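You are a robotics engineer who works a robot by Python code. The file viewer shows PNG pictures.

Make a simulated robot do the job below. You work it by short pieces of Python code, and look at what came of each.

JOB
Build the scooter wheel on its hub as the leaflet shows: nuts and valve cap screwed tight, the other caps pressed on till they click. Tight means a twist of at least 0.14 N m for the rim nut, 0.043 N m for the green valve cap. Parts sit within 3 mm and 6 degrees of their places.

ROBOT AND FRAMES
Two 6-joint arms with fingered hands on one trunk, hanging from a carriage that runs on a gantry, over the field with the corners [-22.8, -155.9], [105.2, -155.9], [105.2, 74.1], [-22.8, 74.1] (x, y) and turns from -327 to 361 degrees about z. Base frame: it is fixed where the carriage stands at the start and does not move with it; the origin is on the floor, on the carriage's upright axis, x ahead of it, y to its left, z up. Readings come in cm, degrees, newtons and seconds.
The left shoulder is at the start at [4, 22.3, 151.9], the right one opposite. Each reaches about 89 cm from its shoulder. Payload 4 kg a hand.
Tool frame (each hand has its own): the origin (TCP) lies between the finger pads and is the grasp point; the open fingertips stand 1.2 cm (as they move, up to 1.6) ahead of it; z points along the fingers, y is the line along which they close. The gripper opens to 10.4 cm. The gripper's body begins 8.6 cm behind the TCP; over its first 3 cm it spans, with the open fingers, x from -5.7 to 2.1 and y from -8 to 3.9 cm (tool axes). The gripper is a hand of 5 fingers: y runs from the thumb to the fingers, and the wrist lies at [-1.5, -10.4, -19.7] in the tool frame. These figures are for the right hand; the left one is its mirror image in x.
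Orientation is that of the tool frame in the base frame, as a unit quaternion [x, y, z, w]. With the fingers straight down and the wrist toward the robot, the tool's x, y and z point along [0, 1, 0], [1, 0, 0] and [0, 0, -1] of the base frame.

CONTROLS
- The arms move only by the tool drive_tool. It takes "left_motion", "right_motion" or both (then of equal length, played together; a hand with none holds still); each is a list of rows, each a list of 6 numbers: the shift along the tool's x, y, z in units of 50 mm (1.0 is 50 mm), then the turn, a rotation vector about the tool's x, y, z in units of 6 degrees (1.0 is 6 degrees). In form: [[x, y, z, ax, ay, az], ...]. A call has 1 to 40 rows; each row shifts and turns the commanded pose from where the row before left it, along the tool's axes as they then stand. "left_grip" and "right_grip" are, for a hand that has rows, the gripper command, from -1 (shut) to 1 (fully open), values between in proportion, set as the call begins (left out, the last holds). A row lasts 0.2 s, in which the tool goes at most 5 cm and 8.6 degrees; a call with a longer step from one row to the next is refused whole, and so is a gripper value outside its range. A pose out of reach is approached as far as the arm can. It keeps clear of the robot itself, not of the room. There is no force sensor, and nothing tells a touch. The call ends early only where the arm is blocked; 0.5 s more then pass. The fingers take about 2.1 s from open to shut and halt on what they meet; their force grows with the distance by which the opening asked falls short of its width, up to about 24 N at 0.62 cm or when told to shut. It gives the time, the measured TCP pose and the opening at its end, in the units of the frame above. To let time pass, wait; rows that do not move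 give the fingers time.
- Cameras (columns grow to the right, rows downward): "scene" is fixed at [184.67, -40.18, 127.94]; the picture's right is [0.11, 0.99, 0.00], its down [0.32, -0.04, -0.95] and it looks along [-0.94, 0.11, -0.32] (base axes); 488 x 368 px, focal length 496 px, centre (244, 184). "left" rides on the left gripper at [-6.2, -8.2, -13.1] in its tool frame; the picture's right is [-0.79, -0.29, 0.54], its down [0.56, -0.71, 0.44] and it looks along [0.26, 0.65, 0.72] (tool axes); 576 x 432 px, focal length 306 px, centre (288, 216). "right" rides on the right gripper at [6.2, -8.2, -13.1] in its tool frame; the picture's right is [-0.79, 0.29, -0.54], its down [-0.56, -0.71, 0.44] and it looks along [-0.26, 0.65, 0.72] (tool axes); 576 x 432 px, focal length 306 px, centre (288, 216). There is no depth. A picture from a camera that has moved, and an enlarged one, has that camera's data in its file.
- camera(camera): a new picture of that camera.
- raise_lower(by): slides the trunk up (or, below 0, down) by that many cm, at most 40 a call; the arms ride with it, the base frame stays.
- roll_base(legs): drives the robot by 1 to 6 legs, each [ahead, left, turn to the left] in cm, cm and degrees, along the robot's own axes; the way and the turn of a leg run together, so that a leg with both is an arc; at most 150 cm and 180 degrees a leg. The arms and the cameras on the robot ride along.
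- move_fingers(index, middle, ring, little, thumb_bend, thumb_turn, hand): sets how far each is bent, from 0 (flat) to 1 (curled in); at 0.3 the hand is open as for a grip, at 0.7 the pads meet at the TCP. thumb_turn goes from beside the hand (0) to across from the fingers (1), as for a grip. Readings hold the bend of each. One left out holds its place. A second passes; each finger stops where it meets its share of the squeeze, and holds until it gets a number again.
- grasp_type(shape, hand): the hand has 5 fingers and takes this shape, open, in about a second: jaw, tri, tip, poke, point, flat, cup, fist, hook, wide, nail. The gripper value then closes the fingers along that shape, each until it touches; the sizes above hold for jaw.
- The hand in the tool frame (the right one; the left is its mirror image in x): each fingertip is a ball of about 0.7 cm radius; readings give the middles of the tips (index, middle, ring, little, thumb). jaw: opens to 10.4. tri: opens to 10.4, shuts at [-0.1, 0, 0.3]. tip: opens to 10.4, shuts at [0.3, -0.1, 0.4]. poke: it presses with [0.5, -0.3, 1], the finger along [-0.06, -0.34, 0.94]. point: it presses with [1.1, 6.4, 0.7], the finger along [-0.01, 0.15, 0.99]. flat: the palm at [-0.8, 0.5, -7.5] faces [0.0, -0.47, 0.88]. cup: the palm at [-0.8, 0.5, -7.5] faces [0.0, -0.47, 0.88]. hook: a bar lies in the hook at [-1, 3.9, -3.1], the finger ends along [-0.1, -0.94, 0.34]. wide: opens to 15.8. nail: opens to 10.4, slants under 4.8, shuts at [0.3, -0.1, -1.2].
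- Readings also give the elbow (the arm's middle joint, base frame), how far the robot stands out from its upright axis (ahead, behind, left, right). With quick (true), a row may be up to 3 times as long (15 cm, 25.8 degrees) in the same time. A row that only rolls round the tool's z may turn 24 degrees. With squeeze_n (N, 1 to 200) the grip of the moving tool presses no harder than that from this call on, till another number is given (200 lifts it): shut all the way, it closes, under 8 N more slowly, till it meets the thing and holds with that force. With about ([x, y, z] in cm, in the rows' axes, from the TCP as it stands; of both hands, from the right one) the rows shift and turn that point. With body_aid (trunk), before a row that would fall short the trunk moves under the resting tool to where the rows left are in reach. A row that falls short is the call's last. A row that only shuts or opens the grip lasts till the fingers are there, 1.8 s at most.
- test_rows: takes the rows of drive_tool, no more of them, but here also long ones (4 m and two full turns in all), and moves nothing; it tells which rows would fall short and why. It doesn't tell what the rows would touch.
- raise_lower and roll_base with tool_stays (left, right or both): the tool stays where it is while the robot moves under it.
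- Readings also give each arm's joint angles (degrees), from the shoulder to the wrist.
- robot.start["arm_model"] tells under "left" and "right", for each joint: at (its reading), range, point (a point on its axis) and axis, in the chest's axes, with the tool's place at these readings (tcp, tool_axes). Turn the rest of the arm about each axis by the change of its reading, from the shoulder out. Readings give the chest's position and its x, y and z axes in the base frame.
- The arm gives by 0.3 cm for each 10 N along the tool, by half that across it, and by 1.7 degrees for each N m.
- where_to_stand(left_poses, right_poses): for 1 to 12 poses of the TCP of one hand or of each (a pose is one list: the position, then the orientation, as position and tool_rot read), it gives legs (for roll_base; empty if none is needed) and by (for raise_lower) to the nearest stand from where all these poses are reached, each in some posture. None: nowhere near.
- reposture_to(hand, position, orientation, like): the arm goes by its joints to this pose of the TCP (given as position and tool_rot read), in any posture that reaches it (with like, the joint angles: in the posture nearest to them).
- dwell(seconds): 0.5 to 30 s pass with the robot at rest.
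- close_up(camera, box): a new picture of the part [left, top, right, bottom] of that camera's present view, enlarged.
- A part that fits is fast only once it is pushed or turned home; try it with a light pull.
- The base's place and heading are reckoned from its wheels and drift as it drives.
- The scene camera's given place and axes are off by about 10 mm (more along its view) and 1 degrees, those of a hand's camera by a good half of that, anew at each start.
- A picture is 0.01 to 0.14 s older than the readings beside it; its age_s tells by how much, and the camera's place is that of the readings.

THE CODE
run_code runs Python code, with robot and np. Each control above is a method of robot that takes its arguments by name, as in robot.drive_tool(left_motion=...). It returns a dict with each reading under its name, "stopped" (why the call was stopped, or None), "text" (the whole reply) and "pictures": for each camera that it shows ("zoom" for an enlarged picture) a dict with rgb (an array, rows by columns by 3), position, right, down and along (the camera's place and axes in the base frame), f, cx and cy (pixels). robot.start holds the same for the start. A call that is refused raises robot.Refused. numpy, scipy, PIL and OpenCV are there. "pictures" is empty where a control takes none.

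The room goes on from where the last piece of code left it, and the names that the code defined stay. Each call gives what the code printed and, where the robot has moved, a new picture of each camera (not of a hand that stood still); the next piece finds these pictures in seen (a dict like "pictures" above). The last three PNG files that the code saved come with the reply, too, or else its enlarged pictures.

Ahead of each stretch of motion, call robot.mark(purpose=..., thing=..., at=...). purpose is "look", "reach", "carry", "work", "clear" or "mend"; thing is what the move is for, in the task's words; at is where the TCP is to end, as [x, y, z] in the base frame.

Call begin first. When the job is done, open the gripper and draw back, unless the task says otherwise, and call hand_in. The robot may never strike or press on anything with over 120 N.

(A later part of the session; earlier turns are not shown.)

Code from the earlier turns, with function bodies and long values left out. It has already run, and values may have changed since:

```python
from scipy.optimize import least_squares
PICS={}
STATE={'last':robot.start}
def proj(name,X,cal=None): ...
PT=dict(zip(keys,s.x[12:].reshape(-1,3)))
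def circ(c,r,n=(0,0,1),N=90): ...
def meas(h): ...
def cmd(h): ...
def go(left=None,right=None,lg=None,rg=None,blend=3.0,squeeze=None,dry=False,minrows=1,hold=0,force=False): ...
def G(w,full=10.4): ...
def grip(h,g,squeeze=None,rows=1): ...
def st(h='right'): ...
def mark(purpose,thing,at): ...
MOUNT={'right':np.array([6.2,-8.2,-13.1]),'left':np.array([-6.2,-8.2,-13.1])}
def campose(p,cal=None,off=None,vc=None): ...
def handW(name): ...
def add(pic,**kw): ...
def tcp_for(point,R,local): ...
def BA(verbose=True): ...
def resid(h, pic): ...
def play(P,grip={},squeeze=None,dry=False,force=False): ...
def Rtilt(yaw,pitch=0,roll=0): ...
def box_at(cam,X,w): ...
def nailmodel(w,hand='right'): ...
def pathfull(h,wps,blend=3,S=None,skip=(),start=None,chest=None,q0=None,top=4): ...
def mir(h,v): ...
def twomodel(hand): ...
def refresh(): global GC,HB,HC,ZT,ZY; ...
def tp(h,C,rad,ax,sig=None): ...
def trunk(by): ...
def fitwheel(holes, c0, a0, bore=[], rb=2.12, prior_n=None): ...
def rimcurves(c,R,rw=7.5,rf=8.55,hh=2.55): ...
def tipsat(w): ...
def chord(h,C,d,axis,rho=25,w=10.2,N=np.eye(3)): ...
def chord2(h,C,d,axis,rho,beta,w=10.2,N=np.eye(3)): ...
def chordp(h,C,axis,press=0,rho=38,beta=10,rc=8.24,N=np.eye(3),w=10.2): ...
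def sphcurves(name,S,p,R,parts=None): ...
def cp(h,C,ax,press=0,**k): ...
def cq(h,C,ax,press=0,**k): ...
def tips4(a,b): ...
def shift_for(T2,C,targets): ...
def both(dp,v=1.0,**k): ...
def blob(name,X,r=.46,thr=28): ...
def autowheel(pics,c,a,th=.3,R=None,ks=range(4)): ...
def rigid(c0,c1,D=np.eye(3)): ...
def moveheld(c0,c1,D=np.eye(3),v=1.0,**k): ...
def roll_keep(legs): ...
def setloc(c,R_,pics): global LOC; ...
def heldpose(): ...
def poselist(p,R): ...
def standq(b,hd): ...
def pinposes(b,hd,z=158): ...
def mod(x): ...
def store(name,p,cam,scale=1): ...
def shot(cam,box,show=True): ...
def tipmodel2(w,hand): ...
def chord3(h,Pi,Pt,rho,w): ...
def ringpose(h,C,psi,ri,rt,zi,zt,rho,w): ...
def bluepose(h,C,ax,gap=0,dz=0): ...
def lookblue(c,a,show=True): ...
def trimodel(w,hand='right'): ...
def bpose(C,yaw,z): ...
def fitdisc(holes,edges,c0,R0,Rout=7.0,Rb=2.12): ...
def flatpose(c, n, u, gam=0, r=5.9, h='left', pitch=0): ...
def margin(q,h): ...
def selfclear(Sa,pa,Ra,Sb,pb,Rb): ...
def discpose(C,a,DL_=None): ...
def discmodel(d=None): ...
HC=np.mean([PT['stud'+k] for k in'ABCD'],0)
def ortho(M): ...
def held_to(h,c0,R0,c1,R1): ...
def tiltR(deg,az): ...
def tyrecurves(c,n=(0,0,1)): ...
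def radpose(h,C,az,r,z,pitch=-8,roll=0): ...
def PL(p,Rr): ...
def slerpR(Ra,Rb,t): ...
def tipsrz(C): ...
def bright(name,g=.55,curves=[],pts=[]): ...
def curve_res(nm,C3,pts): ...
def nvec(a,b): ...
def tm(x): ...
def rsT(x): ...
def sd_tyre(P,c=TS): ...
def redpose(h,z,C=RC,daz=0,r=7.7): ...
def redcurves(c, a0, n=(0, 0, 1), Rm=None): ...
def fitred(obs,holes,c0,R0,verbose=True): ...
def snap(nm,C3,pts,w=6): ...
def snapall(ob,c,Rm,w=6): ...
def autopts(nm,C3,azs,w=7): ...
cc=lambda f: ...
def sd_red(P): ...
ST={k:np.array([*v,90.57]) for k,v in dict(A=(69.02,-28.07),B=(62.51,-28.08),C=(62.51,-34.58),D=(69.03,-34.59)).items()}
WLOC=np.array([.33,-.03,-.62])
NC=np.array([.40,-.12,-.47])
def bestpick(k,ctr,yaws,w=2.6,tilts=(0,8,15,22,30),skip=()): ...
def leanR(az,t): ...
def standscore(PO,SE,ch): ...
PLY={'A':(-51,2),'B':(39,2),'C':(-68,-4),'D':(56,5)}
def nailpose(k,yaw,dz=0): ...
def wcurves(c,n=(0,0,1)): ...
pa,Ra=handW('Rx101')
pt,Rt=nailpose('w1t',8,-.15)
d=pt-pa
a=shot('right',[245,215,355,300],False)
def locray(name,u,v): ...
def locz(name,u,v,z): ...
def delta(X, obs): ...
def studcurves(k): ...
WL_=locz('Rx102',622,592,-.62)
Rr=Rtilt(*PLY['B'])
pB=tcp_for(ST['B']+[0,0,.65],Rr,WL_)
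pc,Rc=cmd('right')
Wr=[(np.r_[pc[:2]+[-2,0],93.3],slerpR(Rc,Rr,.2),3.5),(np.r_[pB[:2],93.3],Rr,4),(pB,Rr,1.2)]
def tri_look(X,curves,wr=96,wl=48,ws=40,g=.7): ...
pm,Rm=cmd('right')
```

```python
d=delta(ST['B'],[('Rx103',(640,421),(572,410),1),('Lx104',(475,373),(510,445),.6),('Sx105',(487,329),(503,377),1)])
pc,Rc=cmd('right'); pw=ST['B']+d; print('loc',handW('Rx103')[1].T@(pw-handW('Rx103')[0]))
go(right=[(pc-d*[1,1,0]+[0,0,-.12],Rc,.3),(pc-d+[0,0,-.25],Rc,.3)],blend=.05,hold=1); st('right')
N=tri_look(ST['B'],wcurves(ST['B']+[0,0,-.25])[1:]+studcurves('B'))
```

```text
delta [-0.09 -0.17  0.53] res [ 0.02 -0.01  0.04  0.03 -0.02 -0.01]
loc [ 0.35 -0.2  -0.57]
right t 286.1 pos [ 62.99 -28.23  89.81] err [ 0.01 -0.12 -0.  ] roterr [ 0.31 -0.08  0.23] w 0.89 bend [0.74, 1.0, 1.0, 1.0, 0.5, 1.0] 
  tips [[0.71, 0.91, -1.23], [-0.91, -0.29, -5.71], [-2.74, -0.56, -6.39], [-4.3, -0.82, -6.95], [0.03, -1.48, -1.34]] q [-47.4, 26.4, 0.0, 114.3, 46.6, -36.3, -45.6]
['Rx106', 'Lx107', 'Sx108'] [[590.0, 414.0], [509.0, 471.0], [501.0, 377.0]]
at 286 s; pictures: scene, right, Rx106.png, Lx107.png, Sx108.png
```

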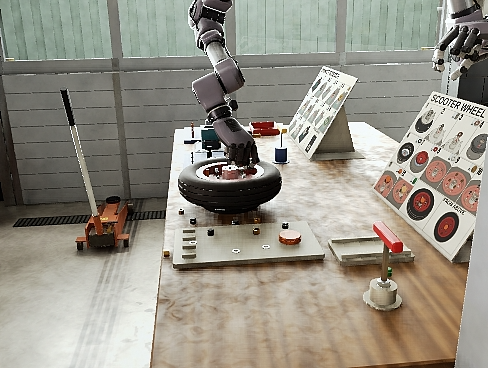

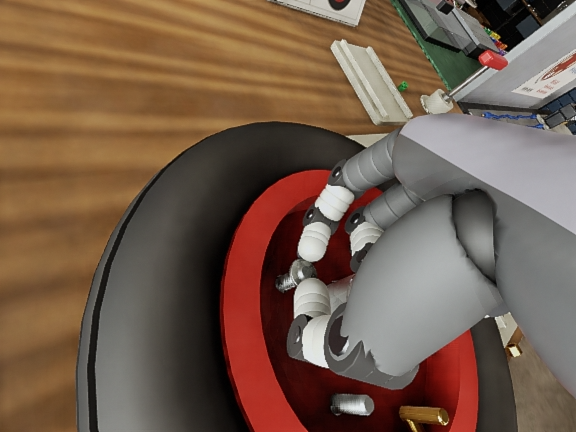

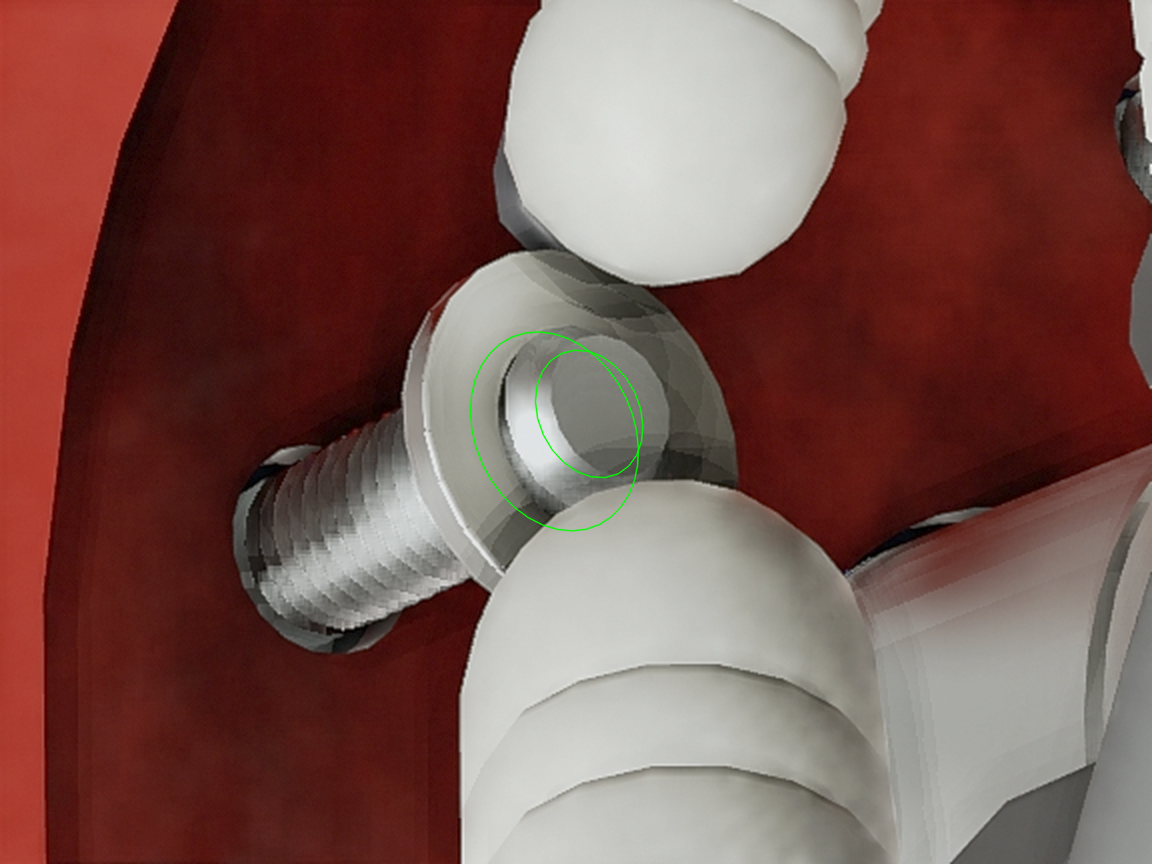

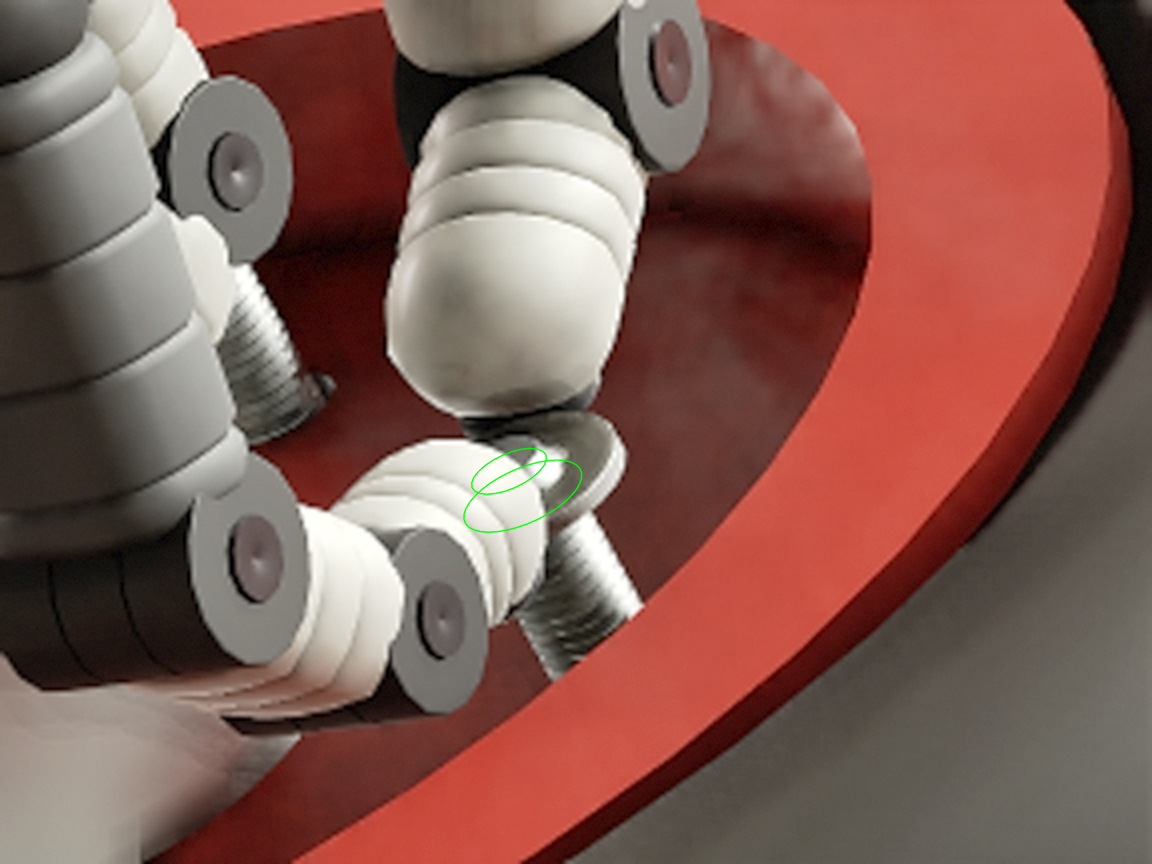

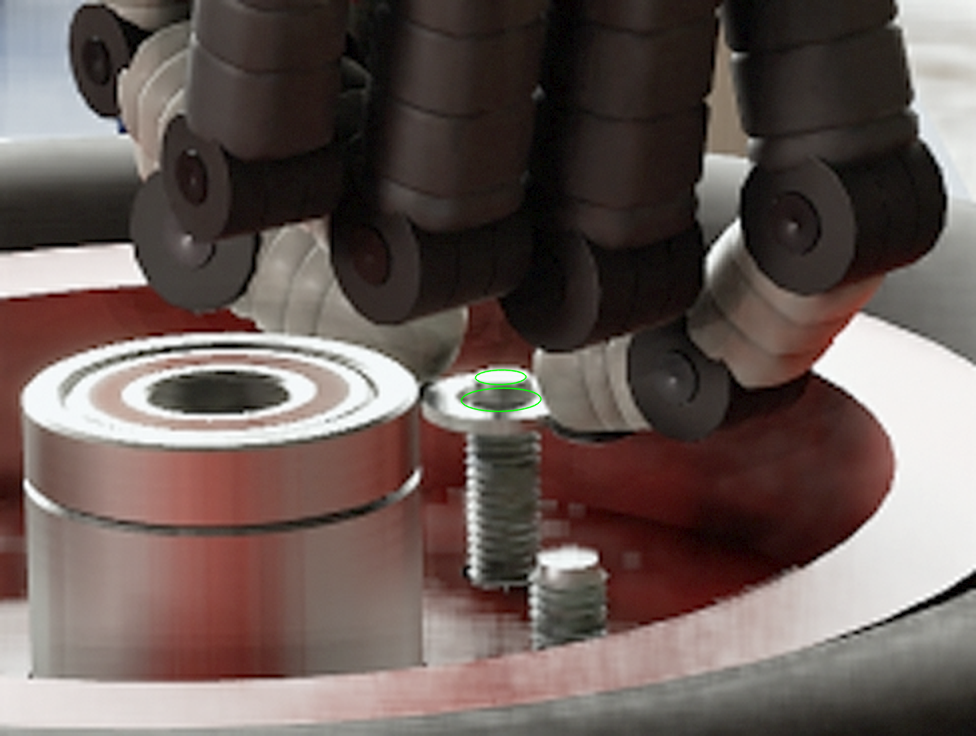

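```python
def release_fly(pn,Rn,w1,w2,what,nxt,zs=93.2,model=None,deeper=.12,side=(0,0),sq=200):
    pc,Rc=cmd('right'); mark('clear',what,pc+[0,0,3])
    P={'right':[(pc+[0,0,-deeper],Rc)]*4}; play(P,{'right':G(w1)},squeeze=sq)
    pc,Rc=cmd('right'); mark('reach',nxt,pn)
    Wr=[(np.r_[pc[:2],zs],Rc,2.5),(np.r_[pn[:2]+side,zs-.5],Rn,4),(pn,Rn,2)]
    pathfull('right',Wr,[1.2,5,1],model or nailmodel(2.6))
    go(right=Wr,blend=[1.2,5,1],rg=G(w2),hold=1); st('right')
p,Rr=nailpose('washer3',35,.6)
release_fly(p,Rr,2.0,2.6,'washer','washer')
def pick_look(k,extra=[]):
    pm,Rm=meas('right')
    a=shot('right',[215,190,375,310],False); bright(a,.7,wcurves(PT[k])+extra); print(a,proj(a,PT[k]).round(),resid('right',a)); return a
a=pick_look('washer3'); b=shot('left',box_at('left',np.r_[HC[:2],89.5],70),False); bright(b,.7); c=shot('scene',box_at('scene',np.r_[HC[:2],90],64),False); bright(c,.7)
```

```text
right rows 15 ikerr 0 qmin [-51.  11.  59.  38. -61. -58.] qmax [ 12.  30. 121.  45. -37. -36.] [(0.34, 'index', 'red'), (0.61, 'index', 'tray'), (0.61, 'thumb', 'tray'), (0.76, 'thumb', 'studs')]
right t 291.1 pos [ 94.82 -26.84  83.  ] err [-0.05 -0.07 -0.13] roterr [-0.1   0.05  0.24] w 2.37 bend [0.71, 0.93, 0.95, 0.96, 0.5, 1.0] 
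  tips [[0.7, 1.94, -1.08], [-0.99, -0.39, -4.67], [-2.6, -0.66, -5.51], [-4.25, -0.94, -6.21], [0.01, -1.97, -1.29]] q [12.1, 10.5, 0.0, 58.8, 43.7, -46.8, -58.8]
Rx109 [611. 605.] [-0.06 -0.02 -0.09]
at 291 s; pictures: scene, right, Rx109.png, Lx110.png, Sx111.png
```

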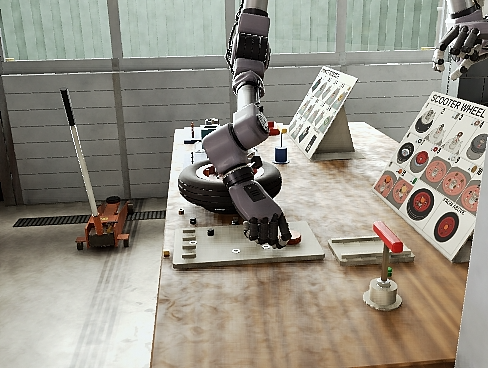

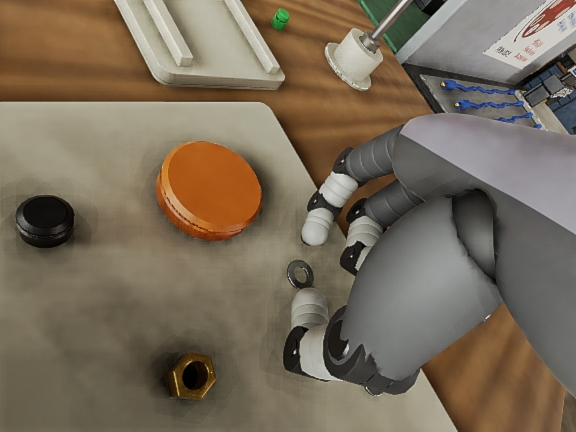

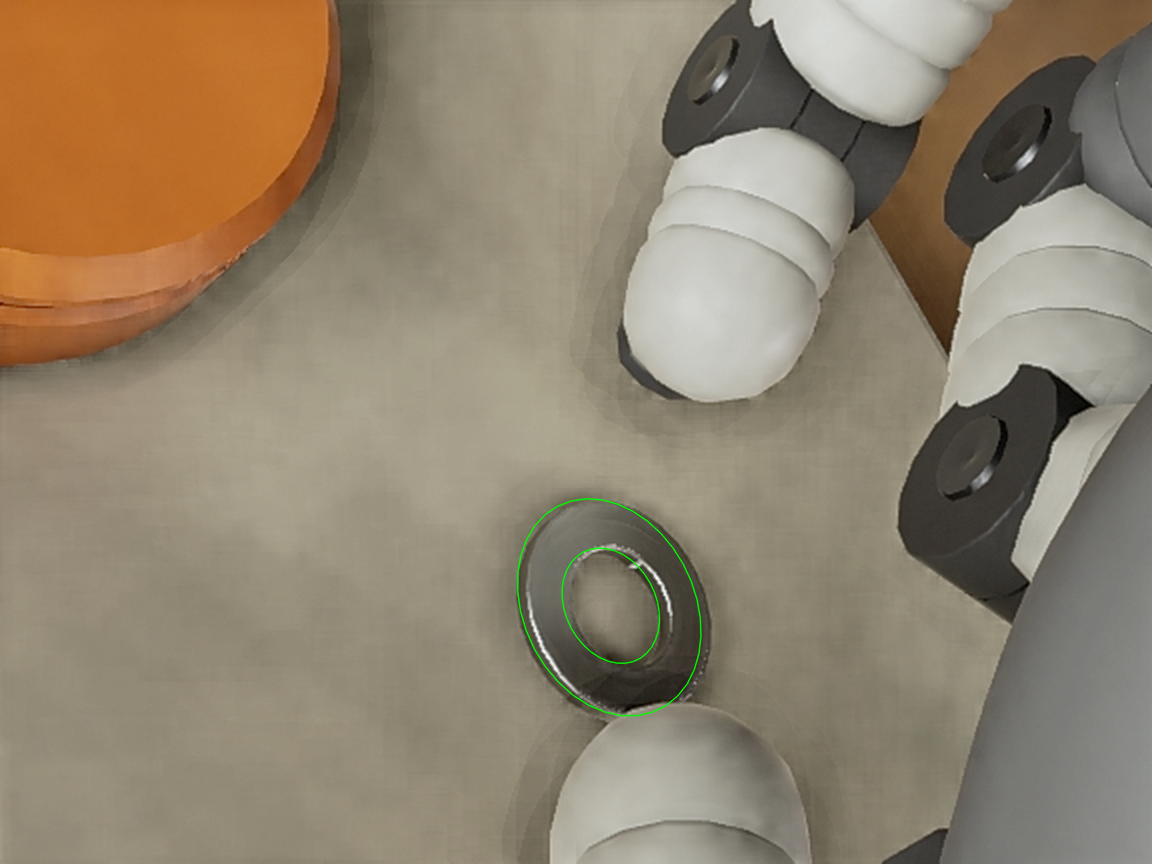

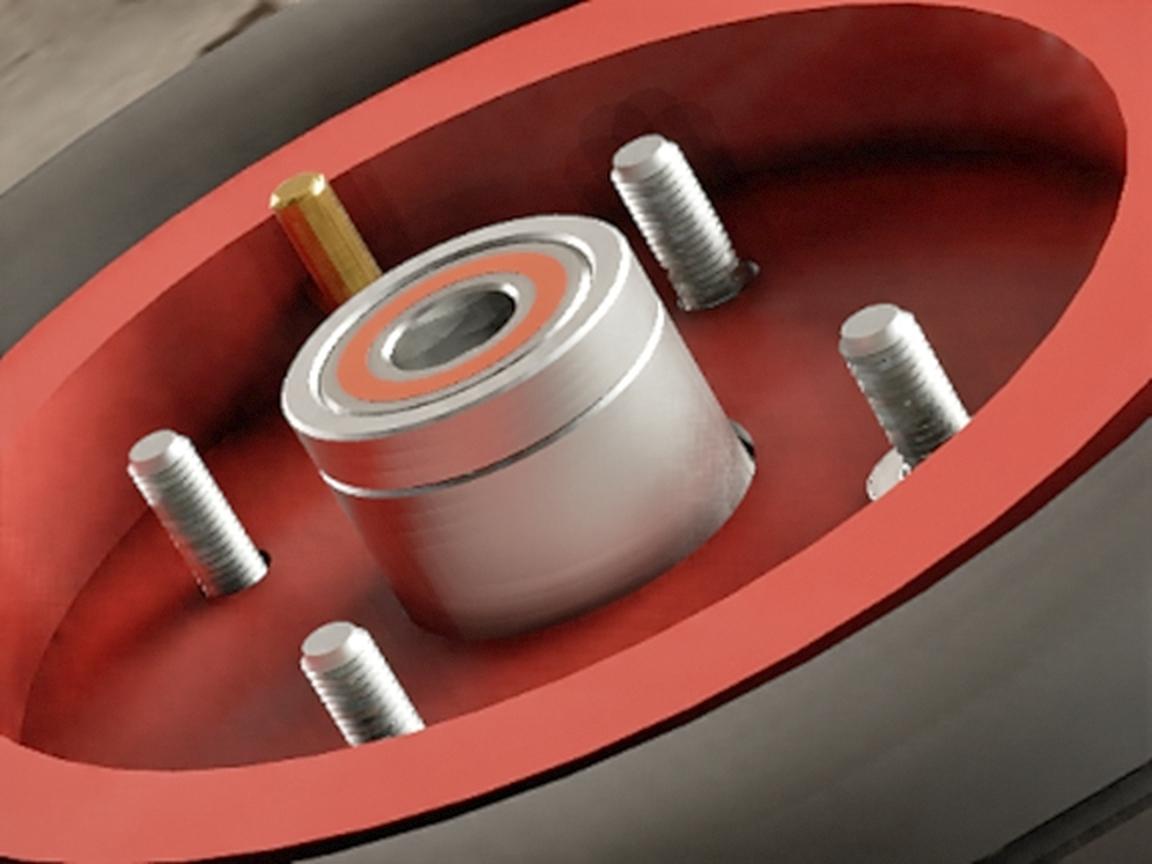

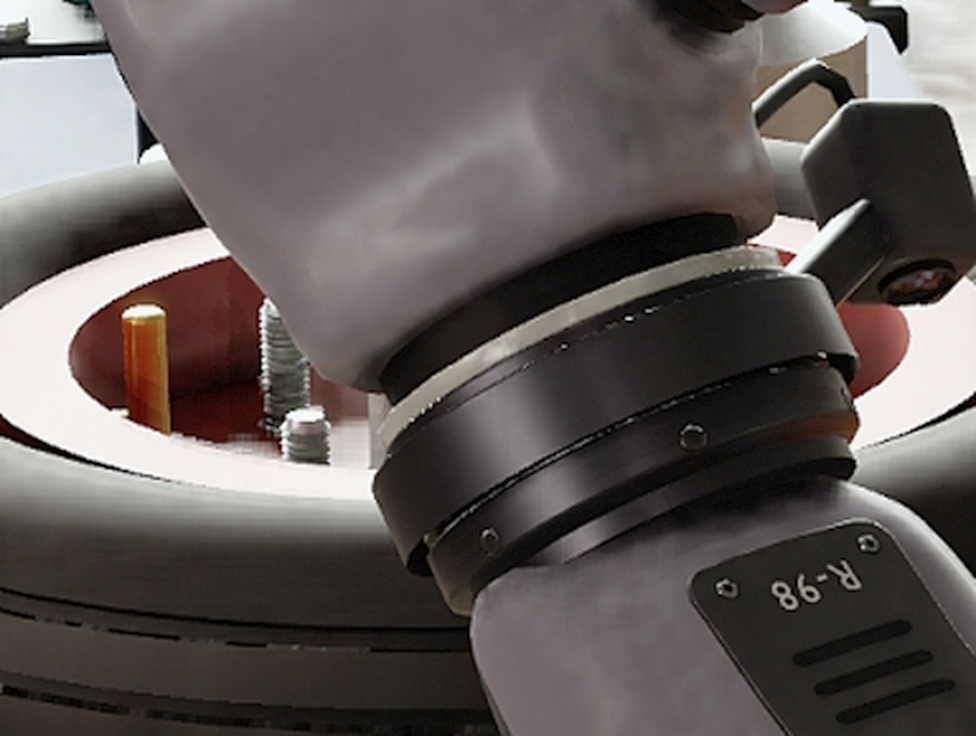

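```python
WL_=np.array([.37,-.17,-.58])
def pick_washer(pic,uv,k,dropvia=None):
    hp,hR=handW(pic); pc,Rc=cmd('right')
    zh=(hp[2]+pc[2]-.05)/2; L=locz(pic,*uv,zh-83.15); d=Rc@np.r_[(L-NC)[:2],0]; d[2]=82.44-pc[2]; print('L',L.round(2),'d',d.round(2))
    go(right=[(pc+d*[1,1,.3],Rc,.5),(pc+d,Rc,.4)],blend=.1)
    play({'right':[cmd('right')]*6},{'right':-1},squeeze=5); print('w',STATE['last']['right_grip_width'])
    Rr=Rtilt(*PLY[k]); pB=tcp_for(ST[k]+[0,0,.65],Rr,WL_); pc,Rc=cmd('right'); mark('carry','washer',pB)
    Wr=[(pc+[0,0,1.6],Rc,.8),(np.r_[pc[:2]+[-2,0],93.3],slerpR(Rc,Rr,.2),3.5),(np.r_[pB[:2],93.3],Rr,4),(pB,Rr,1.2)]
    pathfull('right',Wr,[.5,4,1.5,1],nailmodel(1.2),skip=('tray',))
    go(right=Wr,blend=[.5,4,1.5,1],hold=1); st('right')
    pm,Rm=cmd('right'); return tri_look(ST[k],wcurves(pm+Rm@WL_,Rm[:,2])+studcurves(k))
N=pick_washer('Rx109',(618,606),'D')
```

```text
L [ 0.32 -0.02 -0.09] d [ 0.13 -0.01 -0.69]
w 0.85
right rows 14 ikerr 0 qmin [-37.  11.  57.  39. -65. -60.] qmax [ 13.  44. 112.  64. -46. -46.] [(0.78, 'index', 'studs'), (0.79, 'thumb', 'studs'), (1.12, 'thumb', 'valve'), (1.23, 'index', 'table')]
right t 296.9 pos [ 69.49 -34.71  90.61] err [ 0.11 -0.01 -0.02] roterr [0.13 0.12 0.15] w 0.8 bend [0.74, 1.0, 1.0, 1.0, 0.5, 1.0] 
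  tips [[0.73, 0.96, -1.18], [-0.98, -0.32, -5.68], [-2.69, -0.5, -6.37], [-4.16, -0.89, -6.88], [0.04, -1.51, -1.36]] q [-34.0, 39.5, 0.0, 106.4, 64.1, -49.5, -60.8]
['Rx112', 'Lx113', 'Sx114'] [[589.0, 409.0], [515.0, 460.0], [489.0, 373.0]]
at 297 s; pictures: scene, right, Rx112.png, Lx113.png, Sx114.png
```

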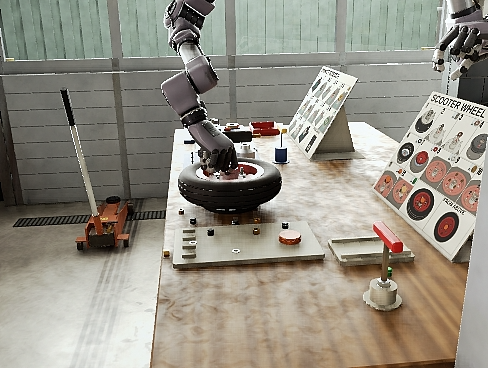

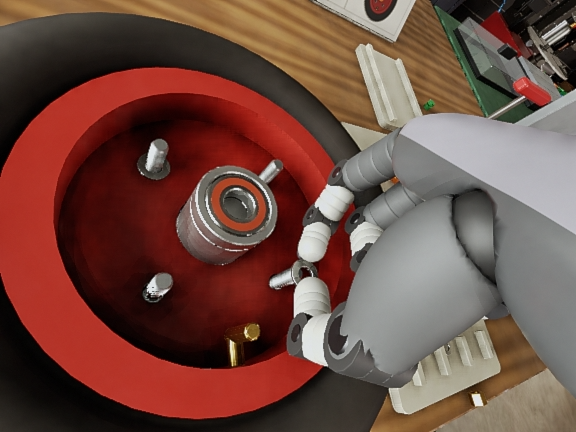

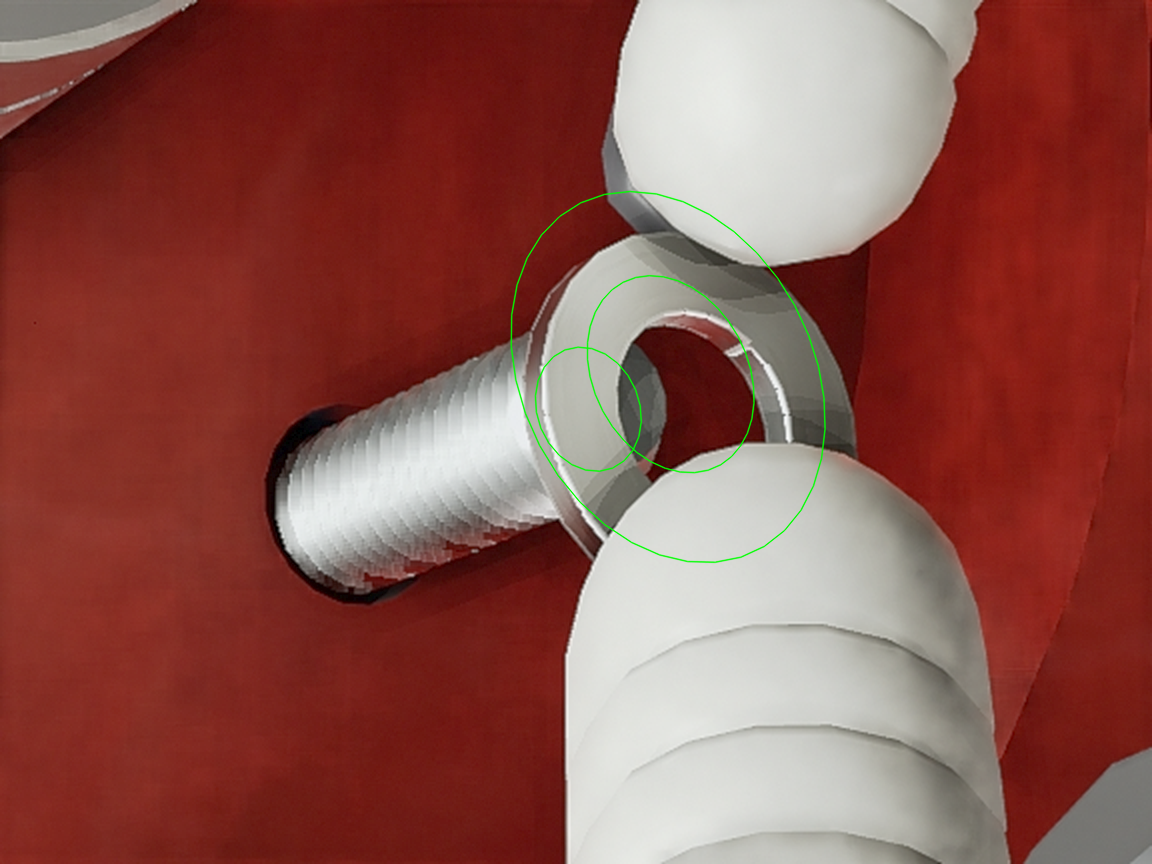

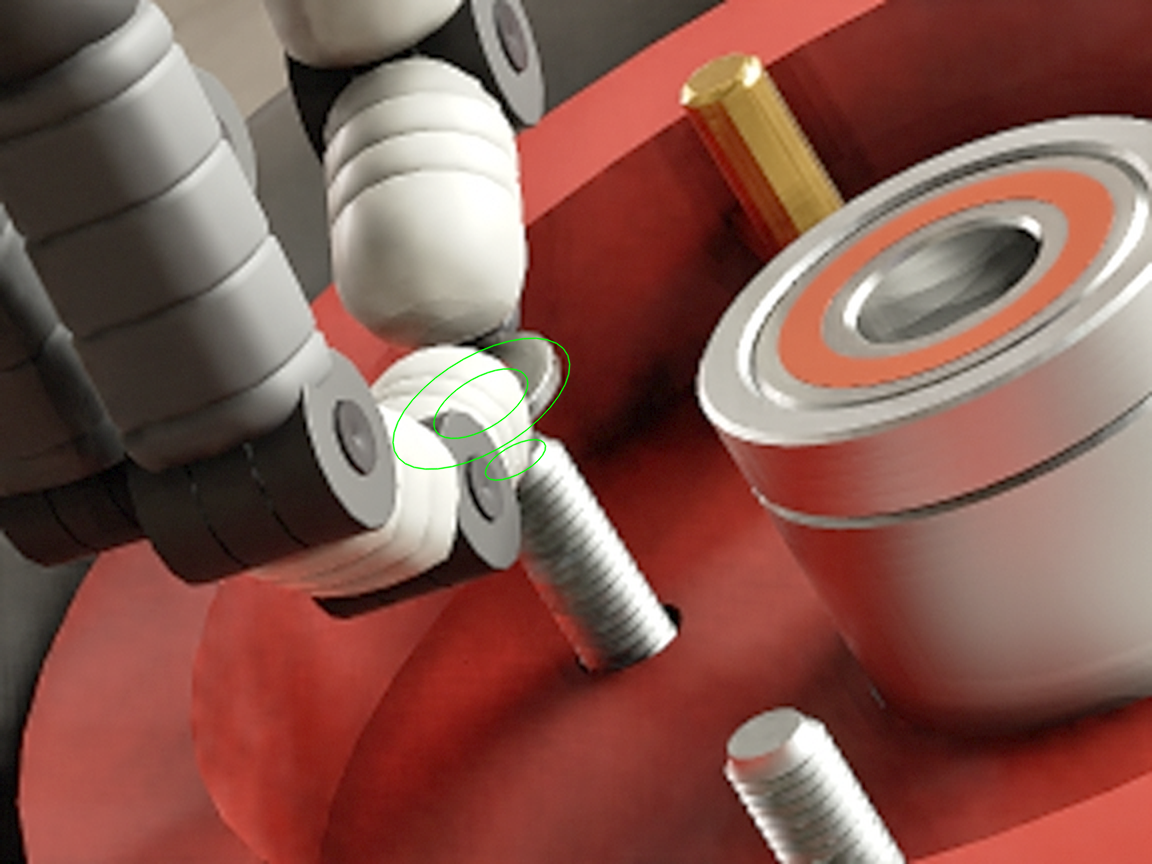

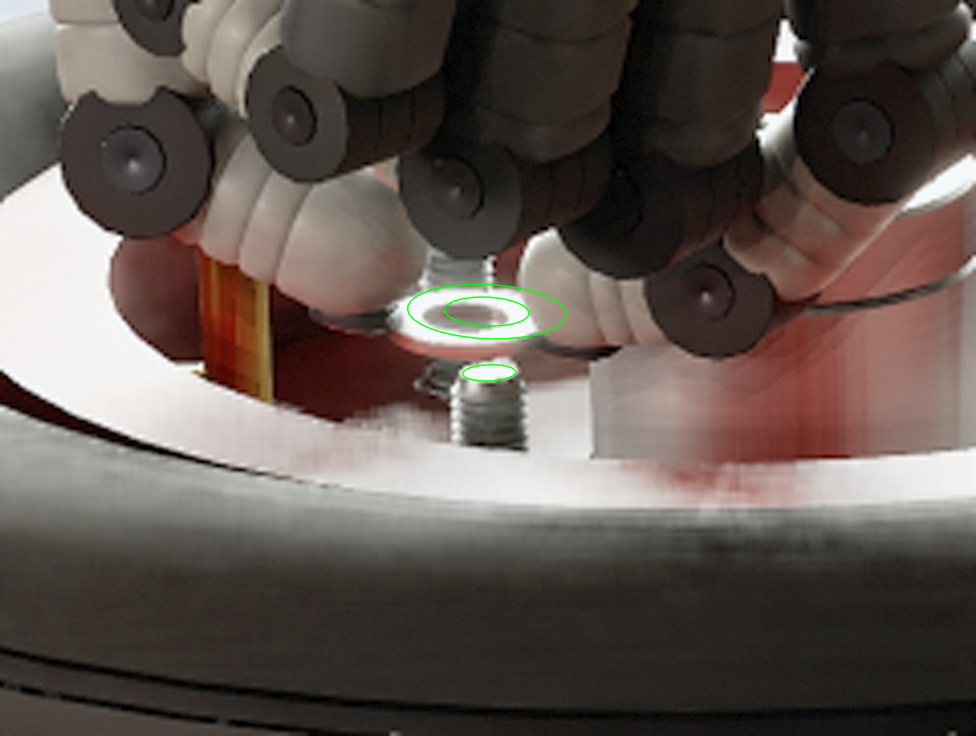

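```python
def thread(k,obs,depth=.25,curves=True):
    d=delta(ST[k],obs); pc,Rc=cmd('right'); n=obs[0][0]; print('loc',(handW(n)[1].T@(ST[k]+d-handW(n)[0])).round(2))
    go(right=[(pc-d*[1,1,0]+[0,0,-.12],Rc,.3),(pc-d+[0,0,-depth],Rc,.3)],blend=.05,hold=1); st('right')
    a=shot('right',box_at('right',ST[k],110),False); bright(a,.7); b=shot('scene',box_at('scene',ST[k],40),False); bright(b,.8)
thread('D',[('Rx112',(700,417),(611,398),1),('Lx113',(469,398),(515,458),.6),('Sx114',(467,317),(489,372),1)],.3)
```

```text
delta [ 0.03 -0.21  0.6 ] res [ 0.01 -0.01  0.02  0.01 -0.01 -0.  ]
loc [ 0.38 -0.31 -0.56]
right t 298.0 pos [ 69.21 -34.55  89.7 ] err [-0.14 -0.07 -0.02] roterr [0.05 0.26 0.15] w 0.81 bend [0.74, 1.0, 1.0, 1.0, 0.5, 1.0] 
  tips [[0.73, 0.96, -1.18], [-0.98, -0.32, -5.68], [-2.69, -0.5, -6.37], [-4.16, -0.89, -6.88], [0.04, -1.51, -1.36]] q [-33.1, 37.9, 0.0, 104.9, 63.6, -50.1, -62.3]
at 298 s; pictures: scene, right, Rx115.png, Sx116.png
```

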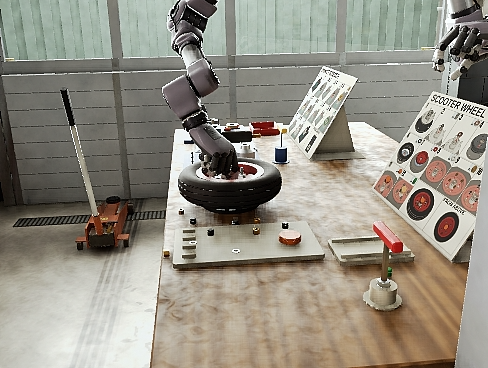

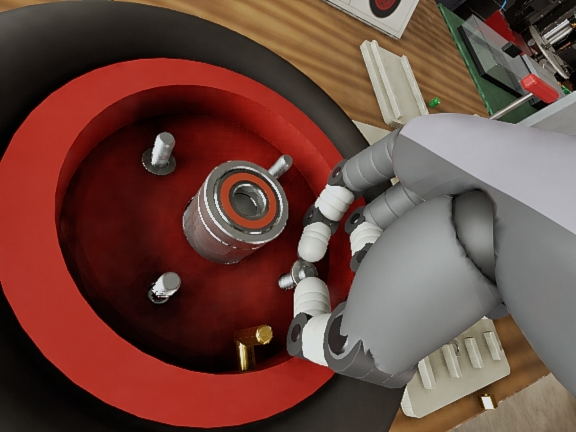

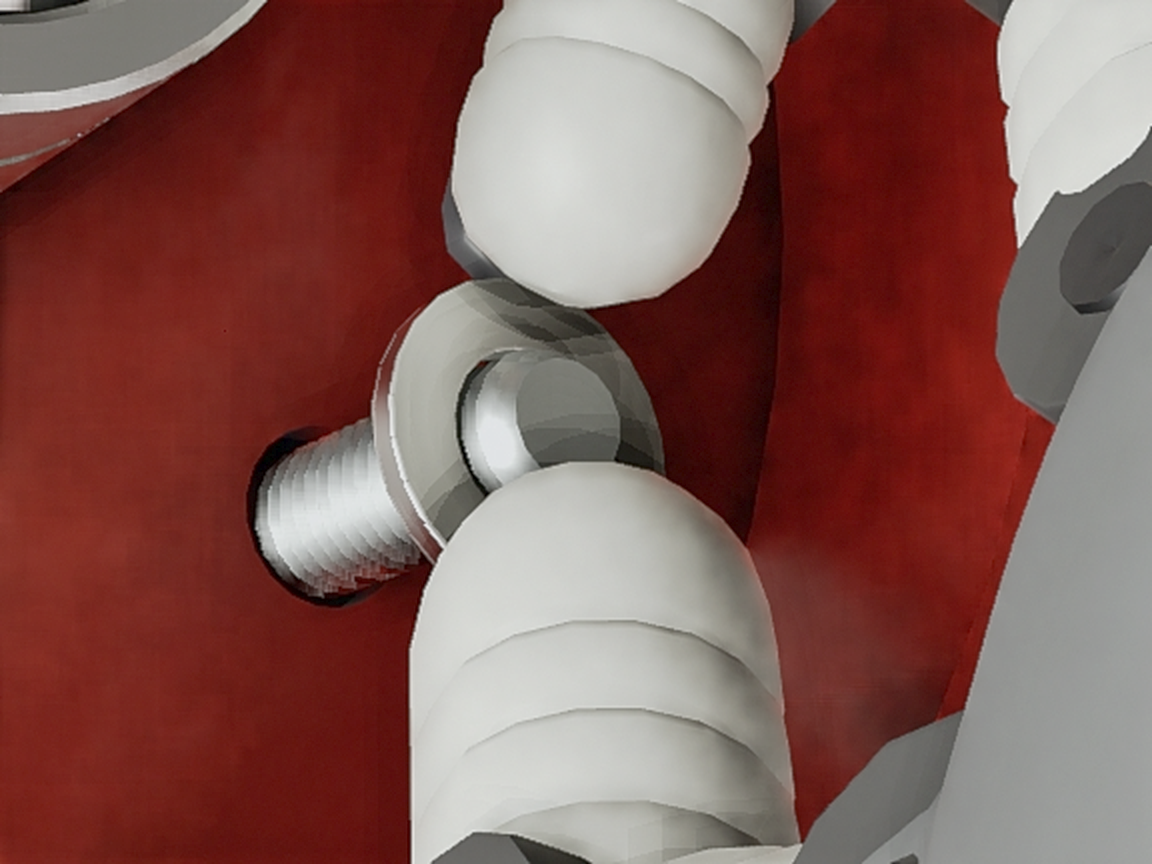

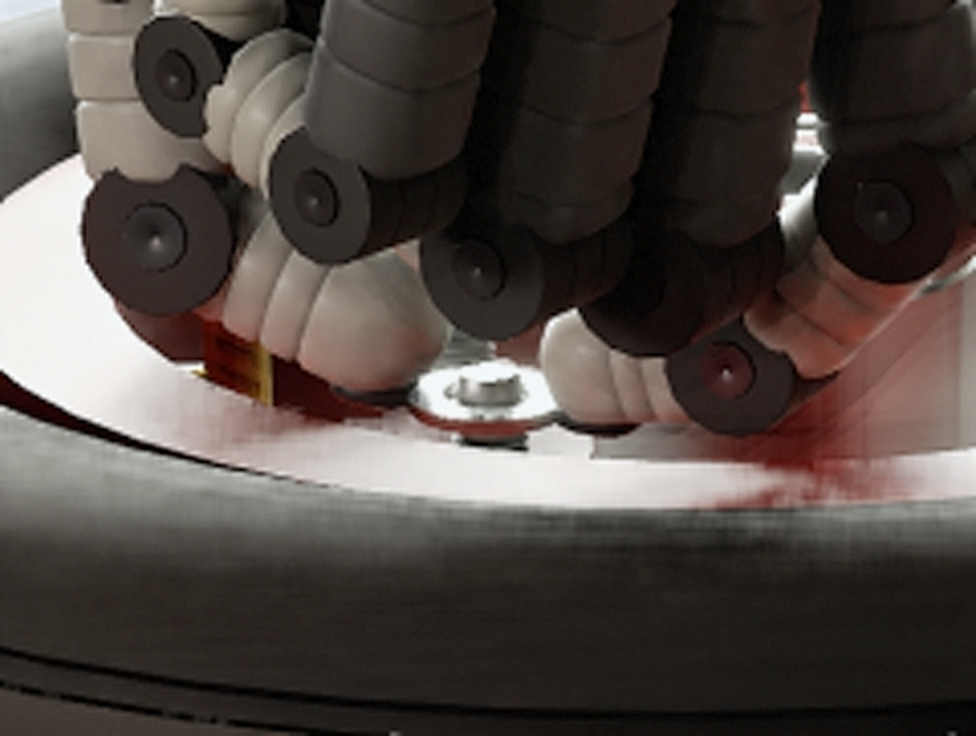

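```python
WL_=np.array([.37,-.24,-.57])
p,Rr=nailpose('washer4',-15,.6)
release_fly(p,Rr,2.0,2.6,'washer','washer',deeper=.05)
a=pick_look('washer4'); b=shot('left',box_at('left',np.r_[HC[:2],89.5],70),False); bright(b,.7)
```

```text
right rows 16 ikerr 0 qmin [-37.   7.  56.  -5. -50. -61.] qmax [  8.  43. 112.  64. -28.  20.] [(0.59, 'thumb', 'valve'), (0.61, 'index', 'tray'), (0.61, 'thumb', 'tray'), (0.74, 'thumb', 'red')]
right t 303.4 pos [ 95.75 -33.09  82.96] err [ 0.19  0.07 -0.17] roterr [ 0.23 -0.11  0.36] w 2.44 bend [0.71, 0.93, 0.95, 0.96, 0.5, 1.0] 
  tips [[0.83, 1.88, -1.24], [-1.01, -0.39, -4.8], [-2.58, -0.72, -5.54], [-4.16, -1.02, -6.17], [0.01, -2.1, -1.25]] q [8.7, 7.0, 0.0, 55.1, -4.7, -28.0, 19.2]
Rx117 [616. 615.] [ 0.06  0.02 -0.19]
at 303 s; pictures: scene, right, Rx117.png, Lx118.png
```

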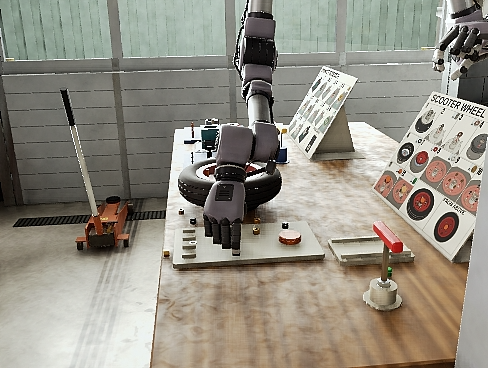

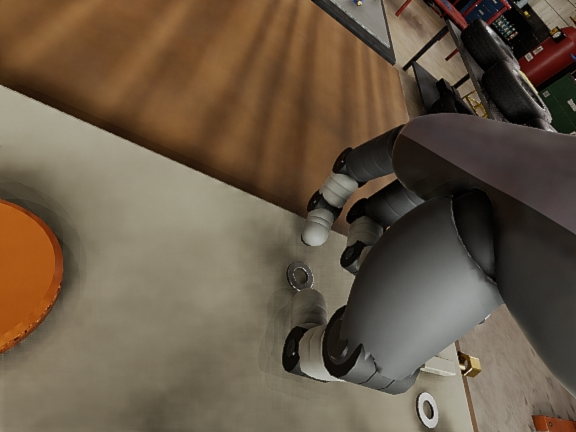

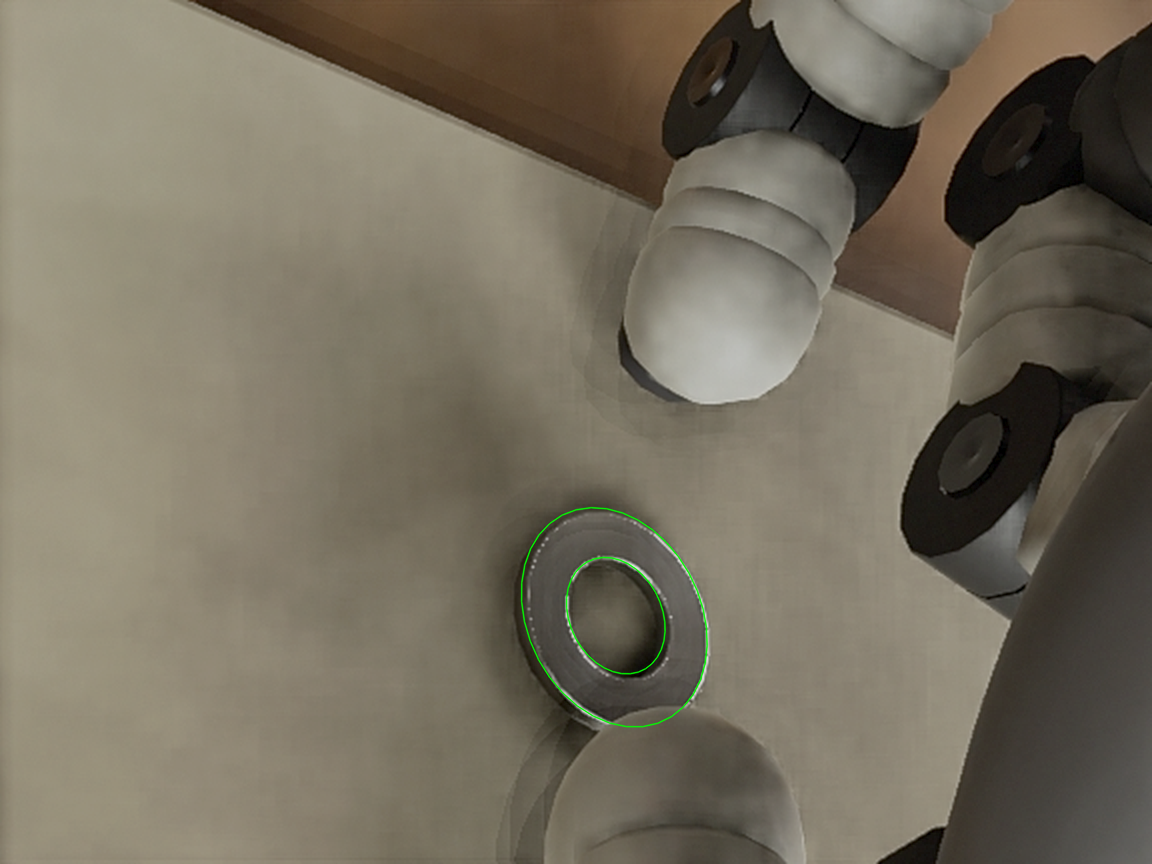

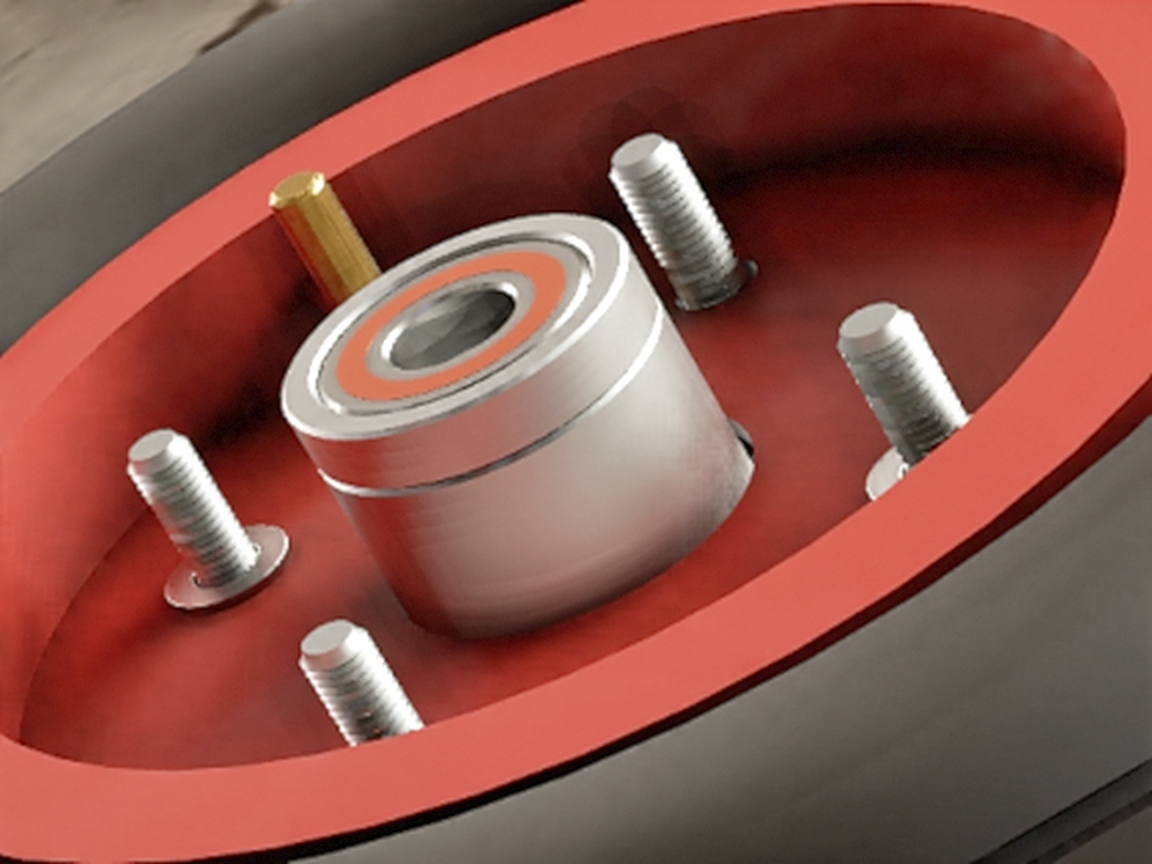

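```python
N=pick_washer('Rx117',(619,618),'A')
```

```text
L [ 0.31 -0.13 -0.14] d [-0.04 -0.09 -0.69]
w 0.99
right rows 14 ikerr 0 qmin [-37.  -5.  54. -39. -55.  20.] qmax [  9.   8. 110.  -5. -27.  68.] [(0.72, 'thumb', 'studs'), (0.86, 'index', 'studs'), (1.05, 'index', 'red'), (1.23, 'index', 'table')]
right t 309.2 pos [ 68.72 -28.59  90.5 ] err [-0.13 -0.11 -0.14] roterr [-0.13  0.21  0.43] w 0.91 bend [0.74, 1.0, 1.0, 1.0, 0.5, 1.0] 
  tips [[0.66, 1.11, -1.23], [-0.95, -0.19, -5.67], [-2.75, -0.58, -6.45], [-4.35, -0.83, -6.86], [0.02, -1.44, -1.22]] q [-36.3, -4.6, 0.0, 104.6, -38.9, -49.6, 67.9]
['Rx119', 'Lx120', 'Sx121'] [[557.0, 440.0], [509.0, 456.0], [496.0, 389.0]]
at 309 s; pictures: scene, right, Rx119.png, Lx120.png, Sx121.png
```

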